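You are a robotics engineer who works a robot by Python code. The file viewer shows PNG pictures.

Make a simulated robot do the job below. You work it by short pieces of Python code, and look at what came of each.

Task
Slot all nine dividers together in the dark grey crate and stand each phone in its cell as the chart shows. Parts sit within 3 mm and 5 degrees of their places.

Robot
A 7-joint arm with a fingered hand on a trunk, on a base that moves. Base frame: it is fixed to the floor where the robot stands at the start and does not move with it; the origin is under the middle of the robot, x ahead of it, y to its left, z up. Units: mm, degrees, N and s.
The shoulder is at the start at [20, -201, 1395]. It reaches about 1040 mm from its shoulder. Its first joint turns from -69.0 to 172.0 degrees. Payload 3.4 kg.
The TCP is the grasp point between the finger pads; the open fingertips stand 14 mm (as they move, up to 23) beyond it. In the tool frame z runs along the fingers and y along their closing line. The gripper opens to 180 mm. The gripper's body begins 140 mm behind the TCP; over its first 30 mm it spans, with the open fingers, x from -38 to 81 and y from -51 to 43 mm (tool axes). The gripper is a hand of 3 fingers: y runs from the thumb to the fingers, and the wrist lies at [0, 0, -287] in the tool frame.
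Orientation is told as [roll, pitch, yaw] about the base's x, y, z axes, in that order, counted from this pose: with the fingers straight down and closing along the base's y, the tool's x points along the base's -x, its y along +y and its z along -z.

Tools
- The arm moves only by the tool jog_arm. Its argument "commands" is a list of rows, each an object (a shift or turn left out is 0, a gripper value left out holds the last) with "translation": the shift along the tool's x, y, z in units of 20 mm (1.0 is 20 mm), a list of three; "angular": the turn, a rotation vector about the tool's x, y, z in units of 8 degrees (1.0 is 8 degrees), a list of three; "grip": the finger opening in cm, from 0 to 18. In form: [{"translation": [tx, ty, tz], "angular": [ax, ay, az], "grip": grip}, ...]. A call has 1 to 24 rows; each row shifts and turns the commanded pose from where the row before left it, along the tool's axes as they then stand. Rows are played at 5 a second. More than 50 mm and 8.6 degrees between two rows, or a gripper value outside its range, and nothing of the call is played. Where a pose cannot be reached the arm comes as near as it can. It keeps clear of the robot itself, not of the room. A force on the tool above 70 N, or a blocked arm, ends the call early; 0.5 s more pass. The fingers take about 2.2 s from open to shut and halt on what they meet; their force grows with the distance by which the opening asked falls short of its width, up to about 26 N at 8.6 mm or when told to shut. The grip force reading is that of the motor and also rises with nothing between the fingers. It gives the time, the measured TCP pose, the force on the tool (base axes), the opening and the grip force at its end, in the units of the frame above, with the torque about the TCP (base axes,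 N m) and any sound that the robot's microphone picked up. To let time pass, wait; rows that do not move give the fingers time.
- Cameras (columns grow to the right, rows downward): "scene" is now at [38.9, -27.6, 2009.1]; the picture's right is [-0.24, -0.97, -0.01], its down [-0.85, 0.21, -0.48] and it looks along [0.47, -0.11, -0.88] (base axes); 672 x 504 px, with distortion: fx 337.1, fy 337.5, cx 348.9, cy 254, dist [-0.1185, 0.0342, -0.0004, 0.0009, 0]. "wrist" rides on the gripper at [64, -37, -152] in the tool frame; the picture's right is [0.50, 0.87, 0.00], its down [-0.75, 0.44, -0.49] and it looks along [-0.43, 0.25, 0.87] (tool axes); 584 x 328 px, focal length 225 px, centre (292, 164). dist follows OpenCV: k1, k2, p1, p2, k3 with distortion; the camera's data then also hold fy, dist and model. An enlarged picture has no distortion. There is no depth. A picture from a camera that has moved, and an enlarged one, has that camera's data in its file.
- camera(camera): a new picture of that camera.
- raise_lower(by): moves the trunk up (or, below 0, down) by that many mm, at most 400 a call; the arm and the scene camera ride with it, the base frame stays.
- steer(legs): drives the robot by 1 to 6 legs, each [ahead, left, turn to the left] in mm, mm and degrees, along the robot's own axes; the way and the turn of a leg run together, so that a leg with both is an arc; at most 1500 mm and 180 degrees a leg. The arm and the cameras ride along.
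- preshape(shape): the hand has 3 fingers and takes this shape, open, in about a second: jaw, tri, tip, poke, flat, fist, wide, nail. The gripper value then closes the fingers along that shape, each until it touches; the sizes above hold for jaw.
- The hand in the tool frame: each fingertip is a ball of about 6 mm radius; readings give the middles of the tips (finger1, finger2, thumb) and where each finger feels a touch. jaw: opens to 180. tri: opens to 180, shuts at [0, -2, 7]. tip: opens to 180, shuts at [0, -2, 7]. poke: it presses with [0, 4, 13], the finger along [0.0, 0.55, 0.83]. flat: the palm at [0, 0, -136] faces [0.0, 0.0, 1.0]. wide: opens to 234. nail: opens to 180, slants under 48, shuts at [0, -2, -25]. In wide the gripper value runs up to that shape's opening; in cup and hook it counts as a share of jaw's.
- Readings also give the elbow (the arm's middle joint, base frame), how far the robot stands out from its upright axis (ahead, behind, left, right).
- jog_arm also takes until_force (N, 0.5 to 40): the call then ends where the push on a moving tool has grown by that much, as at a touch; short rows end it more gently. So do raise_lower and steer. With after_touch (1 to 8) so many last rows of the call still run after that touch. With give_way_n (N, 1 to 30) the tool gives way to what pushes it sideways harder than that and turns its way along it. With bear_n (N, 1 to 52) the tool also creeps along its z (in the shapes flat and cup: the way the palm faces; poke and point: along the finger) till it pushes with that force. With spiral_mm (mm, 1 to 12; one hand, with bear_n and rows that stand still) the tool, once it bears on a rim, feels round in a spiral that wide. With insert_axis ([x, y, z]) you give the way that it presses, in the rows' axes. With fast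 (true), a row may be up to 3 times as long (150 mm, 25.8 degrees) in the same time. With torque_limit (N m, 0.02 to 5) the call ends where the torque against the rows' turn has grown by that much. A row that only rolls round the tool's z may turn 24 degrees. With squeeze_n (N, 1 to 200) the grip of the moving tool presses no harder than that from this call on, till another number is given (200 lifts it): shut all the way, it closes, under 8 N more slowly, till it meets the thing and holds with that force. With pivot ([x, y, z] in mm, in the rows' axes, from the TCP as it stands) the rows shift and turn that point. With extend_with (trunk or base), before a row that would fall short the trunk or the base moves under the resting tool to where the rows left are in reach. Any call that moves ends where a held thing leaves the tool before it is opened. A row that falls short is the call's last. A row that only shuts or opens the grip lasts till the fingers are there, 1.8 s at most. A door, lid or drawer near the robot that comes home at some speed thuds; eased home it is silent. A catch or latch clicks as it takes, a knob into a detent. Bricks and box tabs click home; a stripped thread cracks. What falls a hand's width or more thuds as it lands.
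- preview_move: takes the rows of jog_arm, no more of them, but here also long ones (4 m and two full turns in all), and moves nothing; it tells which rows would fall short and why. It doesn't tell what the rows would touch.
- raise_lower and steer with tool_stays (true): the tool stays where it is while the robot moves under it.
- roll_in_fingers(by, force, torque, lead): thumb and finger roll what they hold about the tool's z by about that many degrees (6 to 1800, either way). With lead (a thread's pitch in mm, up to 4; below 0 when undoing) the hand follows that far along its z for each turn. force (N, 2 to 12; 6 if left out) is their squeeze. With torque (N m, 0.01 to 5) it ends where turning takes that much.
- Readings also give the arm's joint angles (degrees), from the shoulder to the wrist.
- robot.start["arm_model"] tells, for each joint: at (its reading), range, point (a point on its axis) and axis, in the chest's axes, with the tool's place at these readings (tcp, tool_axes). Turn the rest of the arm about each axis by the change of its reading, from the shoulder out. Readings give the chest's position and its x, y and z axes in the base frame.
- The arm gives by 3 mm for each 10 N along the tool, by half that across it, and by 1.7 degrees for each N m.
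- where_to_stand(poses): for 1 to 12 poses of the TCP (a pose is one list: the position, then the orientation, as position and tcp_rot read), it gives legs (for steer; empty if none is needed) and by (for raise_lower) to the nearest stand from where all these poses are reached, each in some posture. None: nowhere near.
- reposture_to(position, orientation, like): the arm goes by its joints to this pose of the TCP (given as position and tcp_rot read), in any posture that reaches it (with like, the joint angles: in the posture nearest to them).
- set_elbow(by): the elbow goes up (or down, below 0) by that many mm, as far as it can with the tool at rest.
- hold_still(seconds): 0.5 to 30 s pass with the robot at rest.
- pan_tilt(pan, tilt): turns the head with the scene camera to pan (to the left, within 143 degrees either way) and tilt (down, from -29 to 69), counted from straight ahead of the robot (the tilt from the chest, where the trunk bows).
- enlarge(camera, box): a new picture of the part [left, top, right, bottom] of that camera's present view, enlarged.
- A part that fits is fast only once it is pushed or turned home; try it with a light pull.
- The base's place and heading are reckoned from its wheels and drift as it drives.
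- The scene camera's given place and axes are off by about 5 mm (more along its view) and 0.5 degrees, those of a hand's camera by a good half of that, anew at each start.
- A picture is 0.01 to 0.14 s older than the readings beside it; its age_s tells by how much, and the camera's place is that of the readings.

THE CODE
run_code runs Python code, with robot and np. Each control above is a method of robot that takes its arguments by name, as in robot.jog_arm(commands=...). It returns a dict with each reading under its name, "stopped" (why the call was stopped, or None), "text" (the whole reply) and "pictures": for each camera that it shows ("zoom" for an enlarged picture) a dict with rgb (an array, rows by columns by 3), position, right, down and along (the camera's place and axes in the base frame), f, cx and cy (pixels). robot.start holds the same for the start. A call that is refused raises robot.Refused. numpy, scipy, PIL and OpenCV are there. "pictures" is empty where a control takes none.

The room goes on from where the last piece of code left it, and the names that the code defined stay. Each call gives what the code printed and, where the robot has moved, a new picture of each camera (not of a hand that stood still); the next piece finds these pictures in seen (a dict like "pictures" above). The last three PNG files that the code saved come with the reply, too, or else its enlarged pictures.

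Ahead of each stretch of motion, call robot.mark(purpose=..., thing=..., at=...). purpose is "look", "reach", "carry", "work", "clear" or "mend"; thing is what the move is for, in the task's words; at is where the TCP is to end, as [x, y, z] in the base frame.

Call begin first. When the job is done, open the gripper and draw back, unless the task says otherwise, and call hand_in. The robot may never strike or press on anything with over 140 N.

Request:
begin()

```text
The code runs in /workdir/runs/start0.
time_s: 0.0
position: [344.7, -384.1, 1032.9]
tcp_rot: [0.2, 0.1, 0.0]
contact_force: [0.6, 0.2, 0.0]
wrist_torque: [-0.02, 0.03, 0.0]
width: 180.0
finger_force: 0.1
shape: jaw
fingertips: [[83.7, 48.3, 6.8], [-82.3, 47.9, 6.5], [-0.6, -96.0, 6.6]]
joint angles: [-29.7, 94.8, 15.5, 118.9, -93.6, 75.5, 121.3]
elbow: [67.7, -582.9, 1415.7]
trunk travel left (down, up): [-500.0, 42.0]
robot x, y, heading: [0.8, 0.9, -0.1]
stands out: [437.0, 281.0, 248.0, 666.0]
chest position: [2.7, -7.0, 1393.8]
chest axes: [[1.0, 0.0, -0.0026], [0.0, 1.0, 0.0059], [0.0026, -0.0059, 1.0]]
head pan, tilt: [-13.6, 61.3]
at 0 s; pictures: scene, wrist
```

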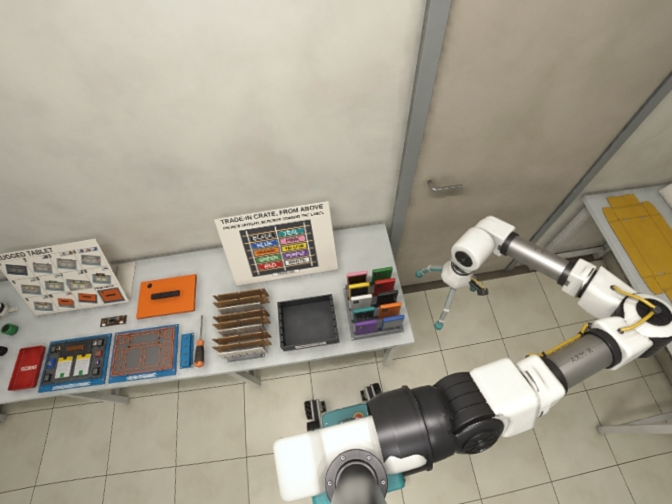

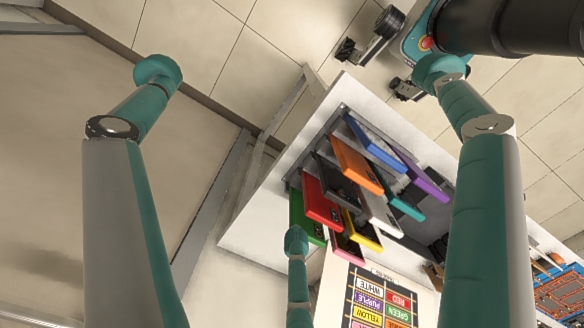

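```python
print({k:v for k,v in robot.start.items() if k not in ('pictures',)})
from PIL import Image
def save(p,name):
    Image.fromarray(p['rgb']).save(name)
Z={}
for n,b in dict(chart=[210,195,345,296],rack=[200,280,300,365],crate=[265,280,355,360],phones=[330,260,420,345]).items():
    r=robot.enlarge(camera='scene',box=b)
    Z[n]=r['pictures']['zoom']
    save(Z[n],n+'.png')
    print(n,{k:v for k,v in Z[n].items() if k!='rgb'},Z[n]['rgb'].shape)
```

```text
{'stopped': None, 'text': 'time_s: 0.0\nposition: [344.7, -384.1, 1032.9]\ntcp_rot: [0.2, 0.1, 0.0]\ncontact_force: [0.6, 0.2, 0.0]\nwrist_torque: [-0.02, 0.03, 0.0]\nwidth: 180.0\nfinger_force: 0.1\nshape: jaw\nfingertips: [[83.7, 48.3, 6.8], [-82.3, 47.9, 6.5], [-0.6, -96.0, 6.6]]\njoint angles: [-29.7, 94.8, 15.5, 118.9, -93.6, 75.5, 121.3]\nelbow: [67.7, -582.9, 1415.7]\ntrunk travel left (down, up): [-500.0, 42.0]\nrobot x, y, heading: [0.8, 0.9, -0.1]\nstands out: [437.0, 281.0, 248.0, 666.0]\nchest position: [2.7, -7.0, 1393.8]\nchest axes: [[1.0, 0.0, -0.0026], [0.0, 1.0, 0.0059], [0.0026, -0.0059, 1.0]]\nhead pan, tilt: [-13.6, 61.3]', 'time_s': 0.0, 'position': [344.7, -384.1, 1032.9], 'tcp_rot': [0.2, 0.1, 0.0], 'contact_force': [0.6, 0.2, 0.0], 'wrist_torque': [-0.02, 0.03, 0.0], 'width': 180.0, 'finger_force': 0.1, 'shape': 'jaw', 'fingertips': [[83.7, 48.3, 6.8], [-82.3, 47.9, 6.5], [-0.6, -96.0, 6.6]], 'joint angles': [-29.7, 94.8, 15.5, 118.9, -93.6, 75.5, 121.3], 'elbow': [67.7, -582.9, 1415.7], 'trunk travel left (down, up)': [-500.0, 42.0], 'robot x, y, heading': [0.8, 0.9, -0.1], 'stands out': [437.0, 281.0, 248.0, 666.0], 'chest position': [2.7, -7.0, 1393.8], 'chest axes': [[1.0, 0.0, -0.0026], [0.0, 1.0, 0.0059], [0.0026, -0.0059, 1.0]], 'head pan, tilt': [-13.6, 61.3], 'arm_model': {'at':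 [-29.72, 94.76, 15.45, 118.94, -93.6, 75.52, 121.27], 'range': [[-66.0, 170.0], [-23.0, 147.0], [-147.0, 147.0], [2.0, 144.0], [-164.0, 164.0], [-115.0, 115.0], [-172.0, 172.0]], 'point': [[18.0, -117.8, 1.3], [18.0, -192.7, 1.7], [22.7, -307.7, 10.7], [64.9, -575.4, 23.8], [175.2, -546.2, -6.5], [340.8, -368.7, -68.3], [341.0, -369.2, -123.3]], 'axis': [[0.0, -1.0, 0.0059], [-0.8692, 0.0029, 0.4944], [0.041, -0.9961, 0.078], [0.2433, 0.0857, 0.9662], [0.8282, 0.5001, -0.2529], [-0.5191, 0.8547, -0.01], [0.0026, -0.0101, -0.9999]], 'slides': [False, False, False, False, False, False, False], 'tcp': [341.6, -371.6, -355.5], 'tool_axes': [[-1.0, -0.0001, -0.0026], [-0.0001, 0.9999, -0.0101], [0.0026, -0.0101, -0.9999]]}}
chart {'position': array([  38.9,  -27.6, 2009.1]), 'right': array([-0.2358, -0.9718, -0.0054]), 'down': array([-0.8531,  0.2097, -0.4778]), 'along': array([ 0.4655, -0.1081, -0.8784]), 'f': 1635.7, 'cx': 690.9, 'cy': 294.9, 'age_s': 0.05} (506, 672, 3)
rack {'position': array([  38.9,  -27.6, 2009.1]), 'right': array([-0.2358, -0.9718, -0.0054]), 'down': array([-0.8531,  0.2097, -0.4778]), 'along': array([ 0.4655, -0.1081, -0.8784]), 'f': 1914.8, 'cx': 914.4, 'cy': -148.0, 'age_s': 0.05} (506, 672, 3)
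crate {'position': array([  38.9,  -27.6, 2009.1]), 'right': array([-0.2358, -0.9718, -0.0054]), 'down': array([-0.8531,  0.2097, -0.4778]), 'along': array([ 0.4655, -0.1081, -0.8784]), 'f': 2077.6, 'cx': 580.9, 'cy': -160.0, 'age_s': 0.05} (506, 672, 3)
phones {'position': array([  38.9,  -27.6, 2009.1]), 'right': array([-0.2358, -0.9718, -0.0054]), 'down': array([-0.8531,  0.2097, -0.4778]), 'along': array([ 0.4655, -0.1081, -0.8784]), 'f': 1976.8, 'cx': 180.5, 'cy': -35.0, 'age_s': 0.05} (506, 672, 3)
at 0 s; pictures: rack.png, crate.png, phones.png
```

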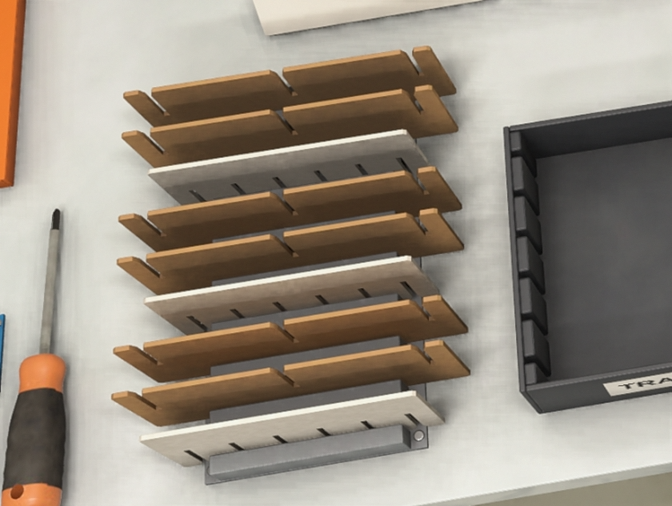

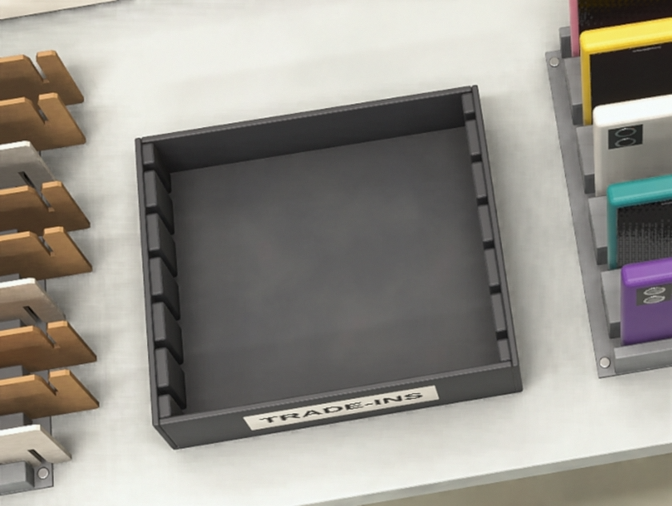

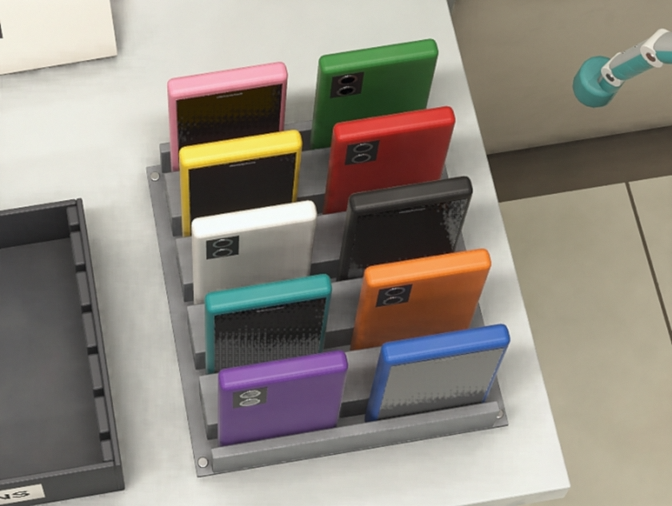

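View /workdir/runs/start0/chart.png

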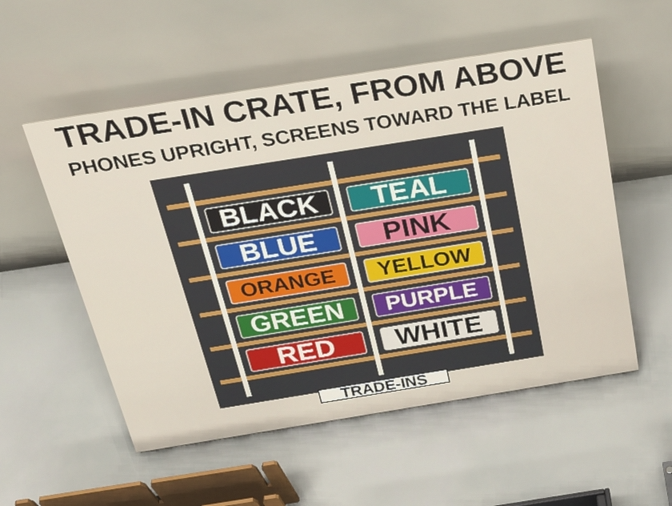

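```python
import cv2, pickle
def zoom(cam,box,name=None):
    p=robot.enlarge(camera=cam,box=[int(round(b)) for b in box])['pictures']['zoom']
    if name: save(p,name+'.png'); Z[name]=p
    return p
p=zoom('wrist',[270,60,470,270],'w0')
print({k:v for k,v in p.items() if k!='rgb'},p['rgb'].shape)
print({k:v for k,v in robot.start['pictures']['scene'].items() if k!='rgb'})
print({k:v for k,v in robot.start['pictures']['wrist'].items() if k!='rgb'})
p=zoom('wrist',[320,85,420,165],'w1')
p=zoom('wrist',[275,150,375,250],'w2')
```

```text
{'position': array([ 280.9, -421.2, 1184.5]), 'right': array([-0.5003,  0.8659,  0.0024]), 'down': array([0.7543, 0.4344, 0.4922]), 'along': array([ 0.4252,  0.2481, -0.8704]), 'f': 350.9, 'cx': 170.2, 'cy': 162.4, 'age_s': 0.021} (328, 584, 3)
{'position': array([  38.9,  -27.6, 2009.1]), 'right': array([-0.2358, -0.9718, -0.0054]), 'down': array([-0.8531,  0.2097, -0.4778]), 'along': array([ 0.4655, -0.1081, -0.8784]), 'f': 337.1, 'cx': 348.9, 'cy': 254.0, 'fy': 337.5, 'dist': array([-0.1185,  0.0342, -0.0004,  0.0009,  0.    ]), 'model': 'radial', 'age_s': 0.05}
{'position': array([ 280.9, -421.2, 1184.5]), 'right': array([-0.5003,  0.8659,  0.0024]), 'down': array([0.7543, 0.4344, 0.4922]), 'along': array([ 0.4252,  0.2481, -0.8704]), 'f': 224.6, 'cx': 292.0, 'cy': 164.0, 'age_s': 0.021}
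at 0 s; pictures: w0.png, w1.png, w2.png
```

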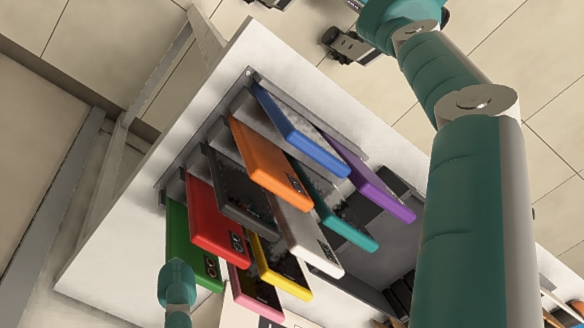

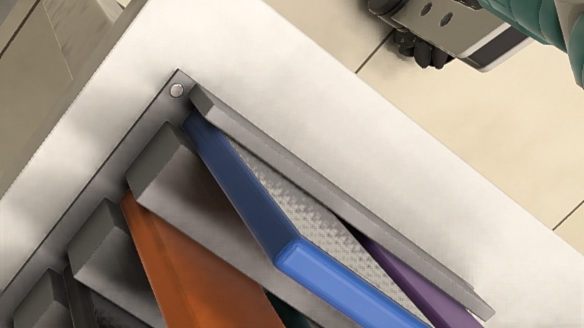

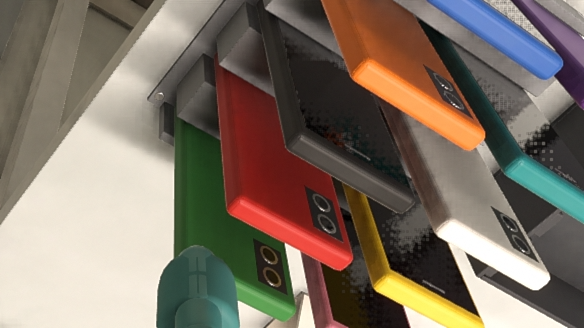

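```python
def ray(p,u,v):
    d=p['along']+p['right']*(u-p['cx'])/p['f']+p['down']*(v-p['cy'])/p['f']
    return np.array(p['position'],float), d/np.linalg.norm(d)
def proj(p,X):
    d=np.asarray(X,float)-p['position']
    z=d@p['along']
    return np.stack([p['cx']+p['f']*(d@p['right'])/z,p['cy']+p['f']*(d@p['down'])/z],-1)
def onz(p,u,v,z):
    o,d=ray(p,u,v); return o+d*(z-o[2])/d[2]
def tri(*obs):
    A=np.zeros((3,3));b=np.zeros(3);rs=[]
    for p,u,v in obs:
        o,d=ray(p,u,v);M=np.eye(3)-np.outer(d,d);A+=M;b+=M@o;rs.append((o,M))
    X=np.linalg.solve(A,b)
    return X,[round(float(np.linalg.norm(M@(X-o))),1) for o,M in rs]
np.set_printoptions(precision=2,suppress=True,linewidth=160)
print('screw near right',tri((Z['phones'],499,415),(Z['w1'],177,91)))
print('table corner',tri((Z['phones'],570,488),(Z['w0'],249,16)))
print('blue top right',tri((Z['phones'],505,329),(Z['w1'],284,258)))
print('blue top left',tri((Z['phones'],384,347),(Z['w0'],347,175)))
print('orange top right',tri((Z['phones'],487,254),(Z['w2'],359,73)))
print('green cam',tri((Z['phones'],347,85),(Z['w2'],270,266)))
print('red cam',tri((Z['phones'],362,152),(Z['w2'],323,213)))
print('white cam',tri((Z['phones'],223,247),(Z['w2'],514,232)))
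```

```text
screw near right (array([ 326.84, -293.18,  798.15]), [2.0, 2.0])
table corner (array([ 277.53, -324.44,  781.73]), [2.9, 2.9])
blue top right (array([ 336.99, -281.45,  936.95]), [0.8, 0.8])
blue top left (array([ 342.68, -213.4 ,  932.51]), [2.5, 2.5])
orange top right (array([ 380.05, -284.78,  937.63]), [2.2, 2.2])
green cam (array([ 510.82, -239.95,  910.39]), [4.7, 4.7])
red cam (array([ 466.4 , -237.15,  910.92]), [3.9, 3.9])
white cam (array([ 430.21, -142.45,  906.69]), [3.0, 3.0])
at 0 s; pictures: none, as the robot has not moved
```

```python
zt=790
for n,uv in dict(crate_bl=(176,448),crate_br=(522,390)).items(): print(n,onz(Z['crate'],*uv,zt))
for z in (840,850,860):
    print(z,[onz(Z['crate'],*uv,z) for uv in [(153,424),(519,366),(477,86),(135,139)]])
for n,uv in dict(rack_bl=(206,485),rack_br=(428,447),screw=(418,436)).items(): print(n,onz(Z['rack'],*uv,zt))
for n,uv in dict(bl=(198,475),br=(508,425),tl=(147,167)).items(): print('prack',n,onz(Z['phones'],*uv,zt))
def big(cam,box,name,s=2):
    p=zoom(cam,box); 
    q=dict(p); q['rgb']=cv2.resize(p['rgb'],None,fx=s,fy=s,interpolation=cv2.INTER_CUBIC)
    q['f']=p['f']*s; q['cx']=(p['cx']+.5)*s-.5; q['cy']=(p['cy']+.5)*s-.5
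    Z[name]=q; save(q,name+'.png'); return q
big('scene',[205,283,281,365],'rack2');big('scene',[272,290,348,355],'crate2');big('scene',[338,262,412,342],'phones2')
```

```text
crate_bl [352.67 143.38 790.  ]
crate_br [337.8  -57.98 790.  ]
840 [array([355.87, 146.91, 840.  ]), array([339.06, -58.09, 840.  ]), array([509.54, -70.97, 840.  ]), array([524.99, 133.86, 840.  ])]
850 [array([353.16, 145.41, 850.  ]), array([336.49, -57.82, 850.  ]), array([505.51, -70.59, 850.  ]), array([520.84, 132.48, 850.  ])]
860 [array([350.44, 143.92, 860.  ]), array([333.92, -57.56, 860.  ]), array([501.49, -70.22, 860.  ]), array([516.68, 131.1 , 860.  ])]
rack_bl [357.97 350.44 790.  ]
rack_br [348.35 214.82 790.  ]
screw [356.5  220.09 790.  ]
prack bl [ 335.02 -103.79  790.  ]
prack br [ 319.43 -298.75  790.  ]
prack tl [ 541.62 -119.91  790.  ]
at 0 s; pictures: rack2.png, crate2.png, phones2.png
```

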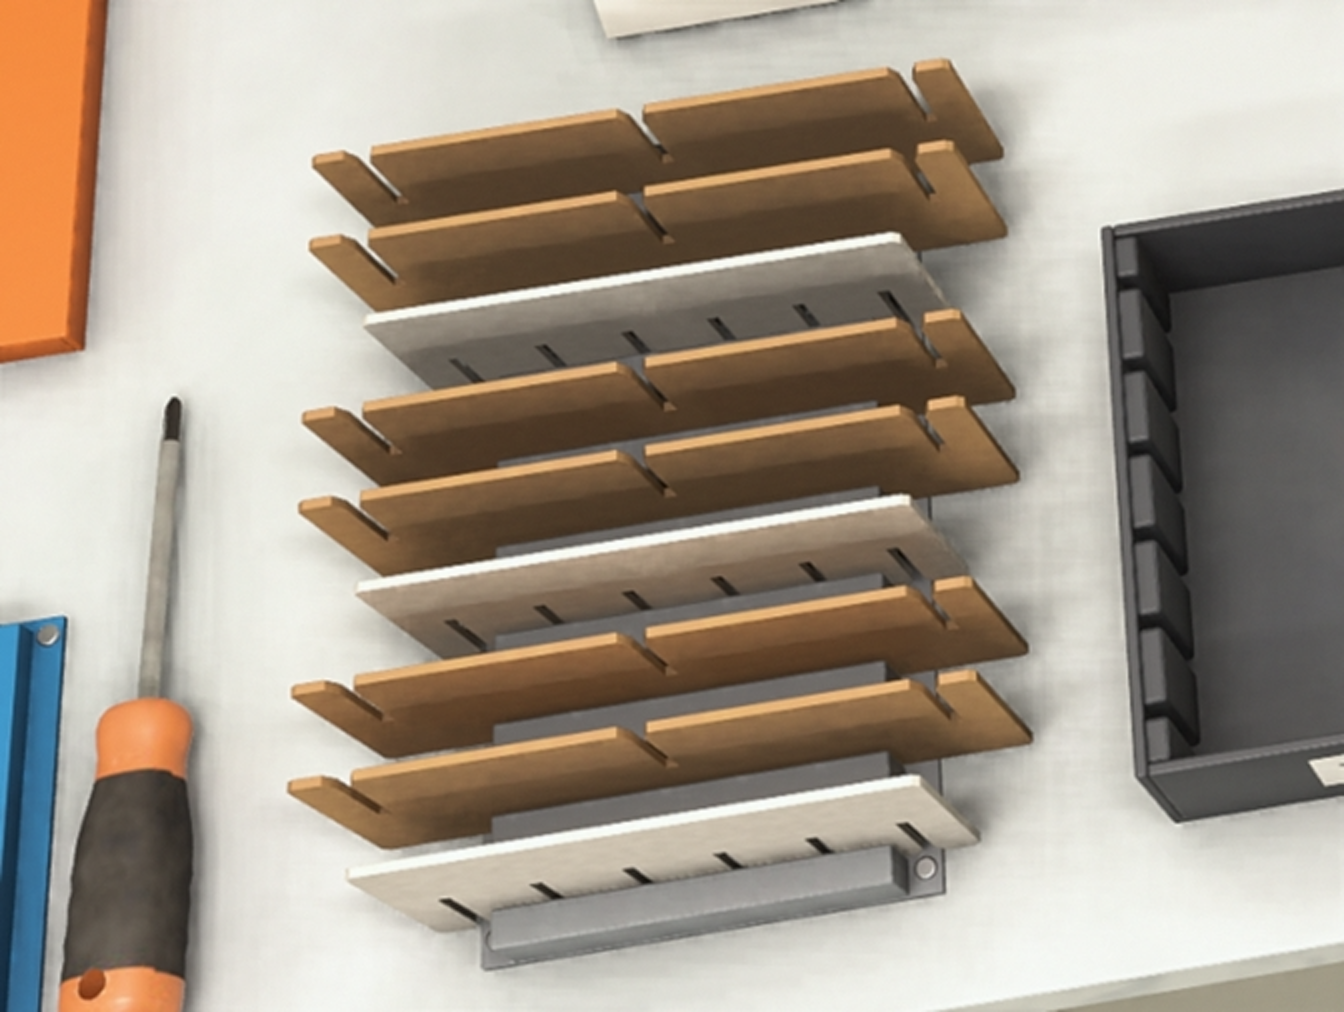

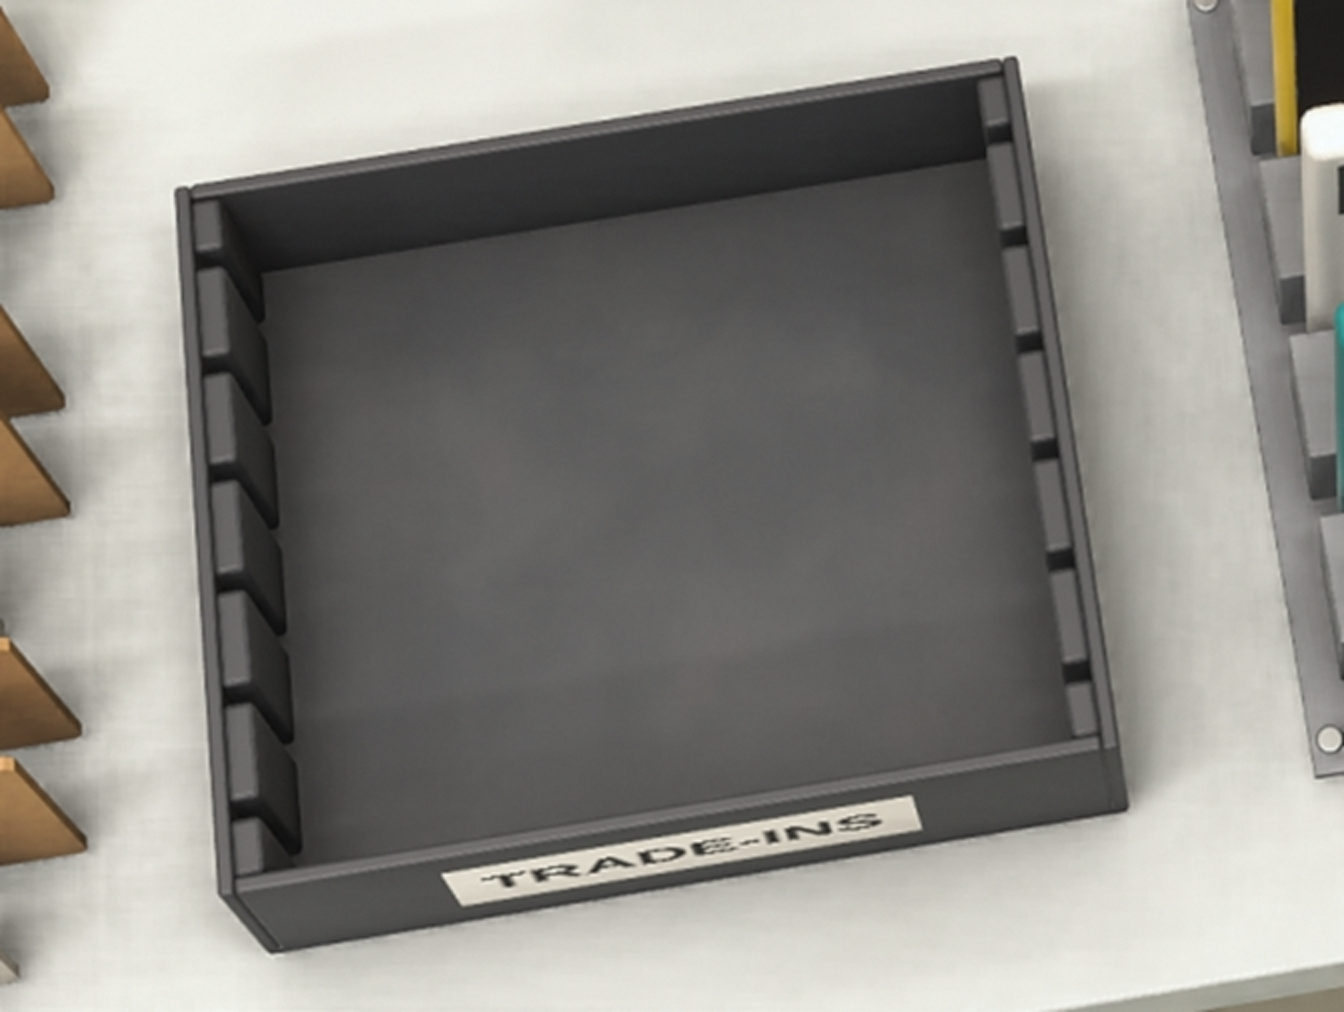

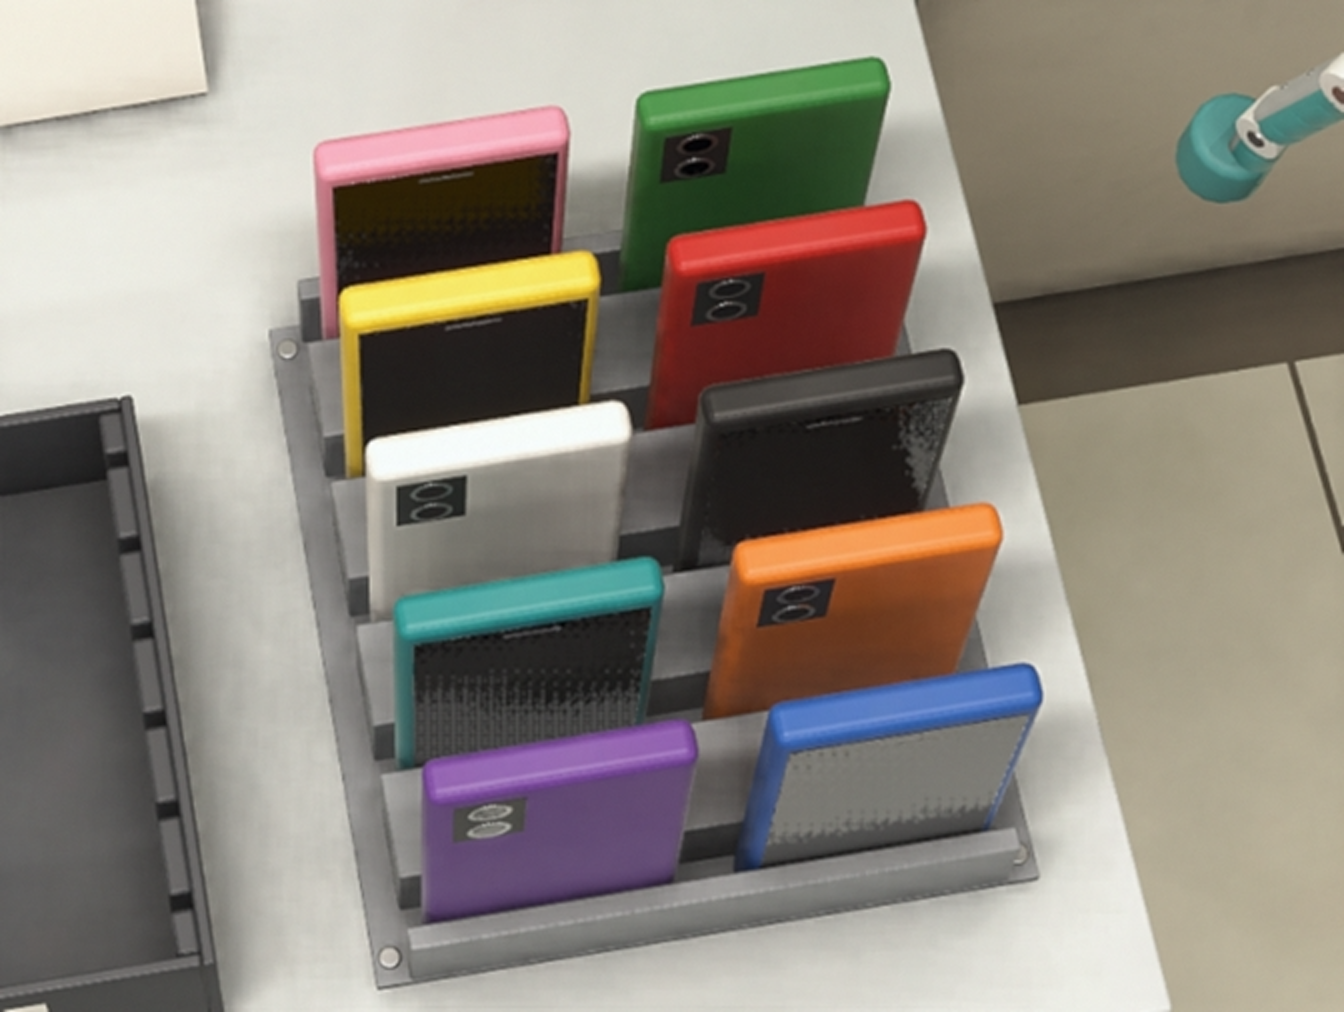

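```python
big('scene',[405,215,517,335],'hand',2);big('wrist',[70,40,220,150],'f1',2);big('wrist',[235,215,355,328],'f2',2)
print(robot.preview_move.__doc__)
print([a for a in dir(robot) if not a.startswith('_')])
```

```text
None
['Refused', 'start']
at 0 s; pictures: hand.png, f1.png, f2.png
```

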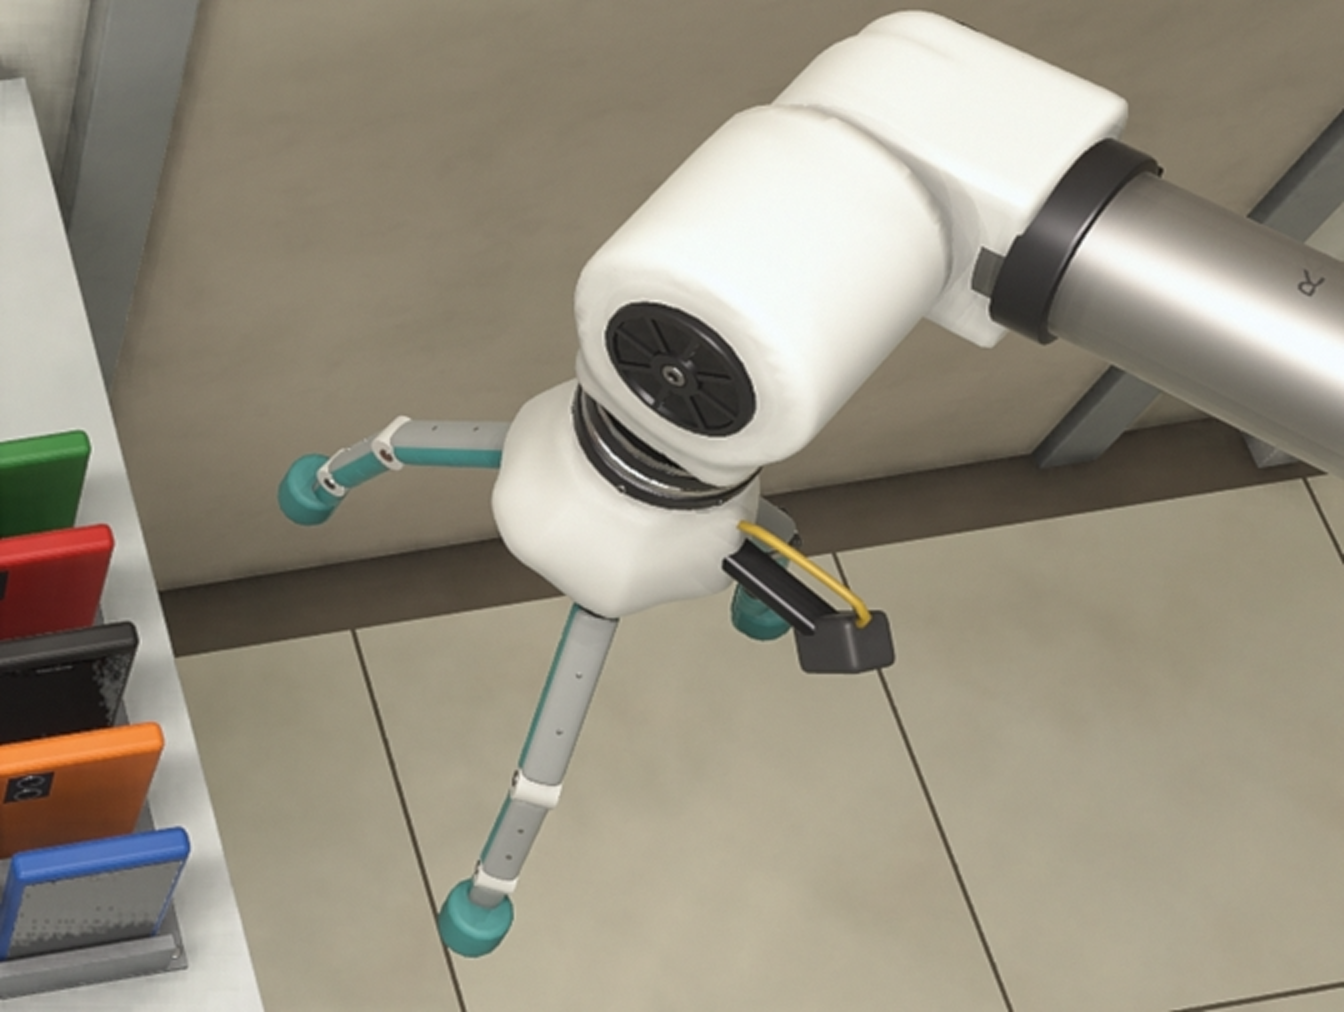

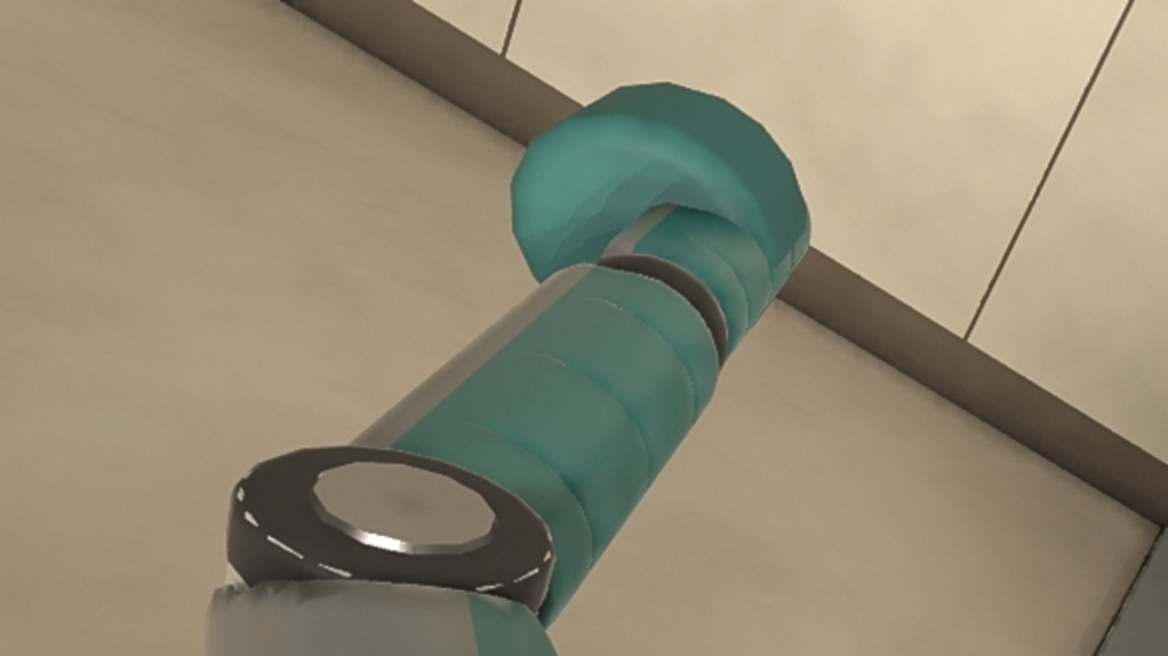

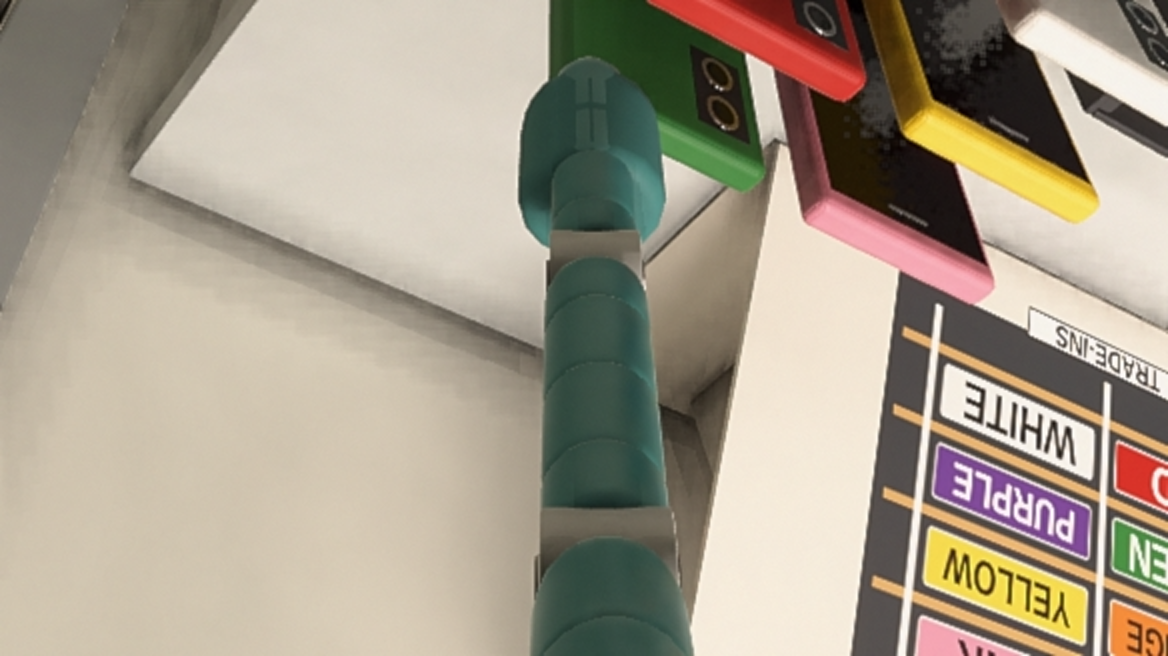

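```python
from scipy.spatial.transform import Rotation as Rot
R0=np.diag([-1.,1,-1])
def Rof(rpy): return Rot.from_euler('xyz',rpy,degrees=True).as_matrix()@R0
def rpyof(R): return Rot.from_matrix(R@R0.T).as_euler('xyz',degrees=True)
S=robot.start
P=np.array(S['position']);R=Rof(S['tcp_rot'])
from PIL import ImageDraw
def circ(p,X,r,dr,col):
    u,v=proj(p,X); d=(X-p['position'])@p['along']; rr=p['f']*r/d
    dr.ellipse([u-rr,v-rr,u+rr,v+rr],outline=col,width=2)
for n in ['hand','f1','f2']:
    im=Image.fromarray(Z[n]['rgb']);dr=ImageDraw.Draw(im)
    for t in S['fingertips']:
        circ(Z[n],P+R@np.array(t),6,dr,'red')
    im.save(n+'_o.png')
    print(n,Z[n]['f'],[round((P+R@np.array(t)-Z[n]['position'])@Z[n]['along']) for t in S['fingertips']])
poses=[[585,265,870,0,0,85],[370,285,930,0,0,85],[430,37,850,0,0,85],[430,110,850,0,0,175],[340,-250,930,0,0,85],[340,-250,1090,0,0,-95],[520,-260,1090,0,0,-95],[490,80,1090,0,0,-95]]
print(robot.where_to_stand(poses=poses)['text'])
```

```text
hand 2751.6 [1000, 1077, 1055]
f1 1339.8 [150, 221, 151]
f2 1304.2 [150, 221, 151]
legs: [[150.0, 150.0, 0.0]]
by: 0.0
at 0 s; pictures: scene, wrist, hand_o.png, f1_o.png, f2_o.png
```

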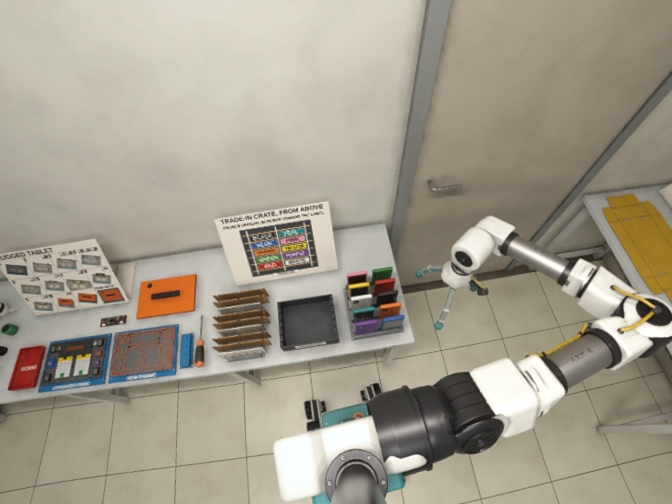

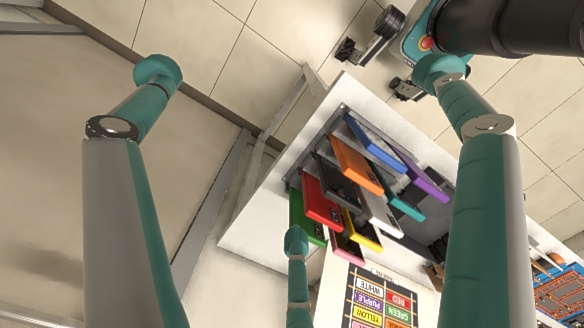

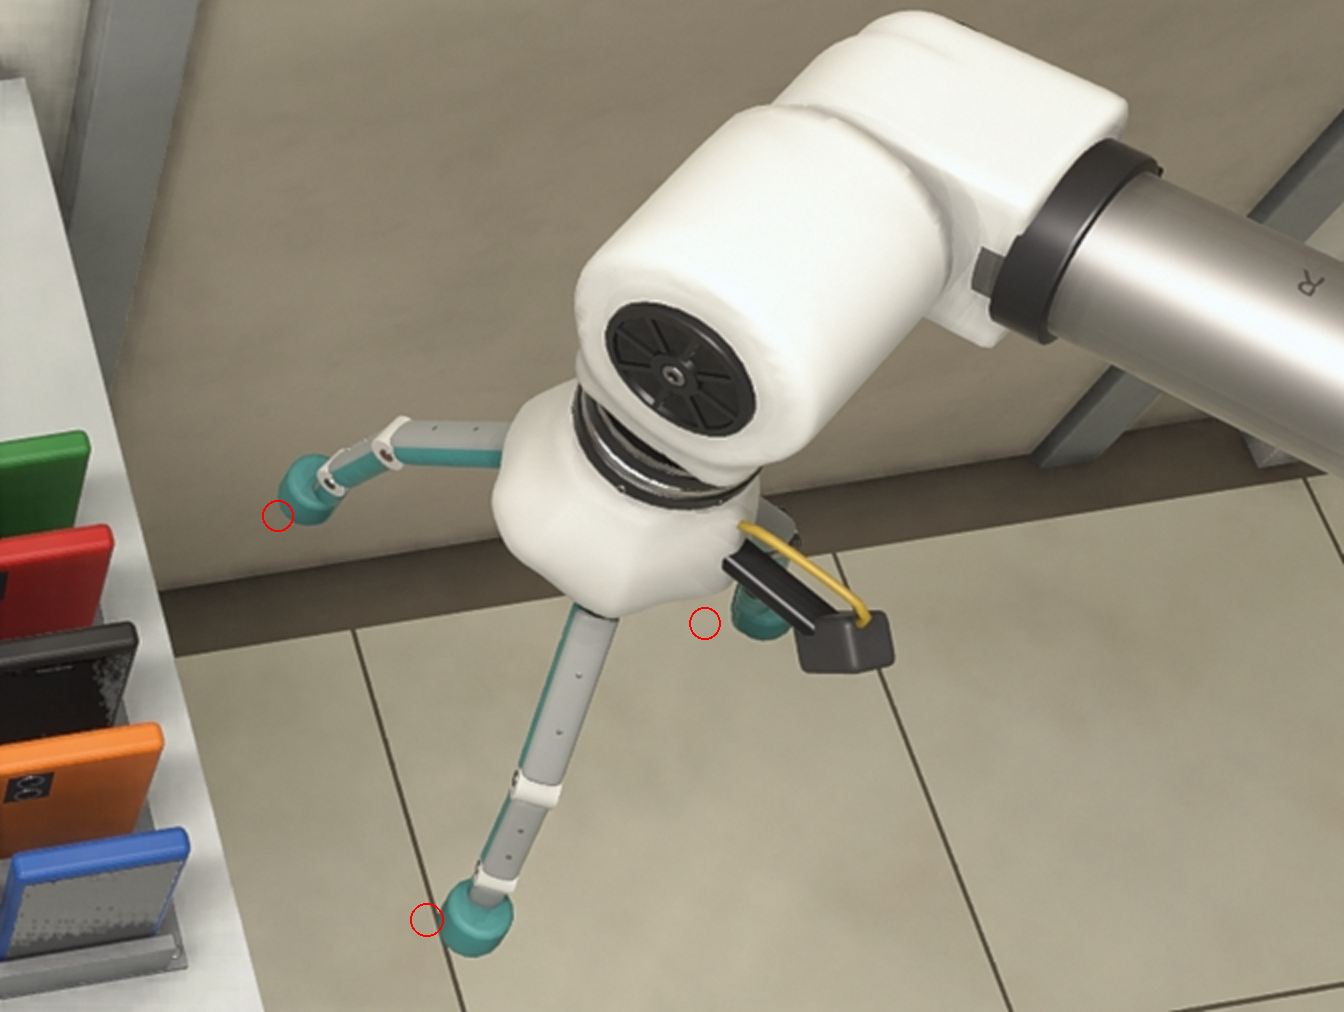

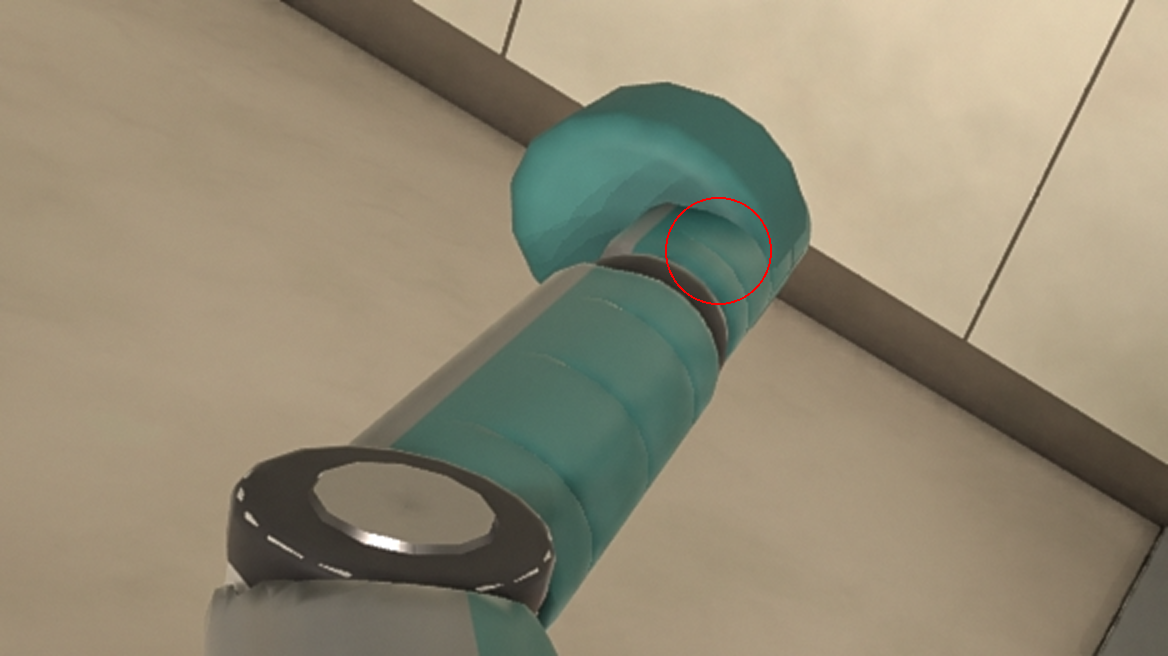

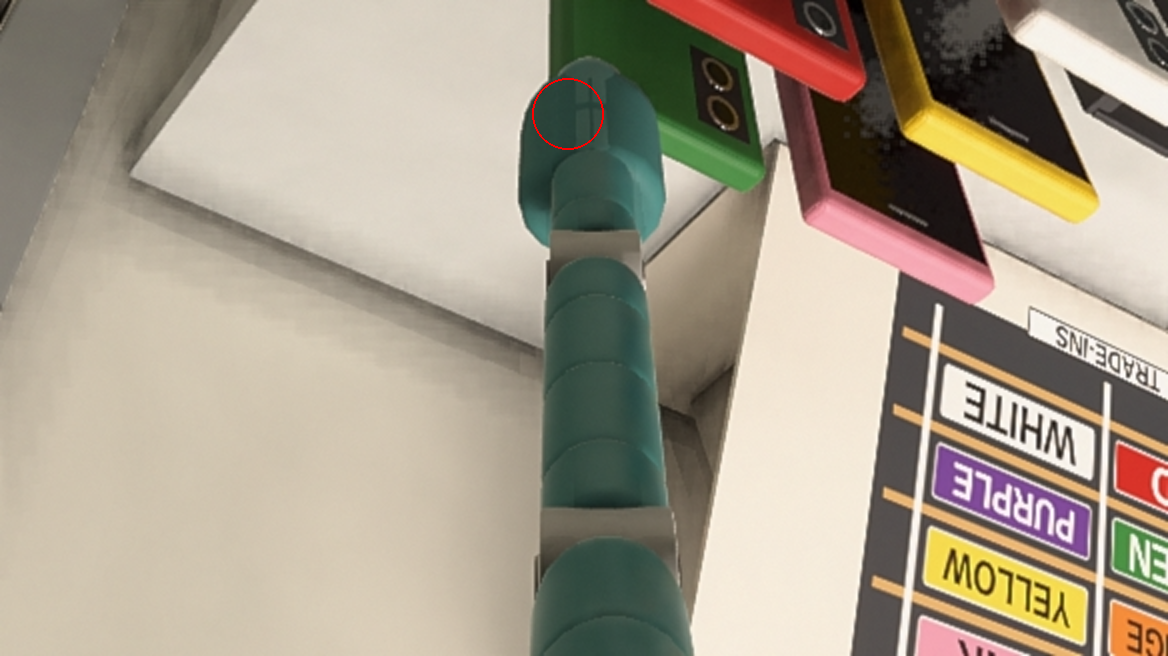

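```python
from scipy.optimize import least_squares
AM=S['arm_model']; q_at=np.array(AM['at']); rng=np.array(AM['range'])
def fk(q):
    T=np.eye(4); pts=[]
    for i in range(7):
        a=np.array(AM['axis'][i]);a/=np.linalg.norm(a);p=np.array(AM['point'][i])
        pts.append(T[:3,:3]@p+T[:3,3])
        Ri=Rot.from_rotvec(a*np.radians(q[i]-q_at[i])).as_matrix()
        Ti=np.eye(4);Ti[:3,:3]=Ri;Ti[:3,3]=p-Ri@p
        T=T@Ti
    return T[:3,:3]@np.array(AM['tcp'])+T[:3,3],T[:3,:3]@np.array(AM['tool_axes']).T,pts
def ik(pos,Rt,q0,chest):
    def f(q):
        p,Rr,_=fk(q)
        return np.r_[p+chest-pos,300*Rot.from_matrix(Rr@Rt.T).as_rotvec(),0.01*(q-q0)*np.array([1,1,1,1,1,1,.05])]
    s=least_squares(f,np.clip(q0,rng[:,0]+1,rng[:,1]-1),bounds=(rng[:,0],rng[:,1]))
    return s.x,np.linalg.norm(s.fun[:6]),fk(s.x)[2][3]+chest
for base in [(0,230,0),(50,230,0),(50,230,-80)]:
    print(base);q=q_at.copy();q[6]=40
    for ps in poses:
        q,e,el=ik(np.array(ps[:3]),Rof(ps[3:]),np.r_[q[:6],121-(ps[5]%360)+25],np.array([2.7,-7,1393.8])+base)
        print(ps,q.round(),round(e,1),el.round())
sc=S['pictures']['scene']
def undist(p,u,v):
    K=np.array([[p['f'],0,p['cx']],[0,p['fy'],p['cy']],[0,0,1]])
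    x=cv2.undistortPoints(np.array([[[u,v]]],float),K,p['dist'])[0,0]
    return p['cx']+p['f']*x[0],p['cy']+p['f']*x[1]
big('scene',[215,340,425,440],'legs',2)
for n,uv,z in [('edge',(240,368),790),('edge',(412,342),790),('wheelL',(314,402),120),('wheelR',(372,385),120)]:
    print(n,onz(sc,*undist(sc,*uv),z))
```

```text
(0, 230, 0)
[585, 265, 870, 0, 0, 85] [-66. 147.  33. 102. -67.  28.  52.] 211.7 [ 335. -164. 1508.]
[370, 285, 930, 0, 0, 85] [-66. 147.  42. 121. -85.  37.  81.] 146.6 [ 336. -161. 1511.]
[430, 37, 850, 0, 0, 85] [-66. 147.  15. 107. -76.  23.  56.] 67.8 [ 332. -172. 1502.]
[430, 110, 850, 0, 0, 175] [-66. 147.  22. 110. -80.  26. -27.] 101.0 [ 333. -169. 1504.]
[340, -250, 930, 0, 0, 85] [-39. 120. -17. 104. -67.  29.  11.] 0.0 [ 160. -307. 1521.]
[340, -250, 1090, 0, 0, -95] [  -2.  122.  -31.  111.  -64.   51. -172.] 0.0 [  56. -302. 1588.]
[520, -260, 1090, 0, 0, -95] [ -57.  114.   39.   78.  -72.   73. -172.] 0.0 [ 179. -314. 1470.]
[490, 80, 1090, 0, 0, -95] [ -64.  140.   50.  101.  -73.   65. -124.] 0.0 [ 310. -195. 1517.]
(50, 230, 0)
[585, 265, 870, 0, 0, 85] [-66. 147.  34. 106. -72.  29.  58.] 196.4 [ 385. -164. 1508.]
[370, 285, 930, 0, 0, 85] [-66. 147.  42. 126. -89.  37.  88.] 145.9 [ 386. -161. 1511.]
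[430, 37, 850, 0, 0, 85] [-66. 147.  15. 113. -88.  23.  68.] 60.7 [ 382. -172. 1502.]
[430, 110, 850, 0, 0, 175] [-66. 147.  22. 115. -89.  26. -17.] 94.7 [ 383. -169. 1504.]
[340, -250, 930, 0, 0, 85] [-33. 122. -29. 110. -69.  23.  12.] 0.0 [ 198. -304. 1541.]
[340, -250, 1090, 0, 0, -95] [  10.  124.  -43.  117.  -68.   51. -172.] 0.0 [  60. -301. 1593.]
[520, -260, 1090, 0, 0, -95] [ -36.  115.   11.   88.  -66.   65. -172.] 0.0 [ 196. -314. 1517.]
[490, 80, 1090, 0, 0, -95] [ -51.  146.   33.  111.  -65.   52. -123.] 0.0 [ 341. -171. 1584.]
(50, 230, -80)
[585, 265, 870, 0, 0, 85] [-66. 147.  41. 105. -72.  37.  60.] 151.7 [ 386. -161. 1431.]
[370, 285, 930, 0, 0, 85] [-66. 147.  52. 126. -85.  47.  90.] 107.5 [ 386. -157. 1436.]
[430, 37, 850, 0, 0, 85] [-66. 147.  25. 114. -89.  36.  73.] 0.0 [ 383. -170. 1424.]
[430, 110, 850, 0, 0, 175] [-66. 147.  31. 117. -88.  38. -13.] 38.1 [ 385. -165. 1427.]
[340, -250, 930, 0, 0, 85] [-16. 127. -39. 116. -61.  29.   4.] 0.0 [ 154. -286. 1520.]
[340, -250, 1090, 0, 0, -95] [  26.  123.  -42.  116.  -67.   68. -172.] 0.0 [   8. -304. 1498.]
[520, -260, 1090, 0, 0, -95] [  61.   75.  -44.   87.  -98.  107. -168.] 0.0 [ 185. -337. 1280.]
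[490, 80, 1090, 0, 0, -95] [  70.   44.  -54.  109.  -97.  115. -115.] 0.0 [ 355. -218. 1233.]
edge [328.63 308.43 790.  ]
edge [ 276.13 -314.66  790.  ]
wheelL [224.05 127.09 120.  ]
wheelR [ 236.48 -191.9   120.  ]
at 0 s; pictures: legs.png
```

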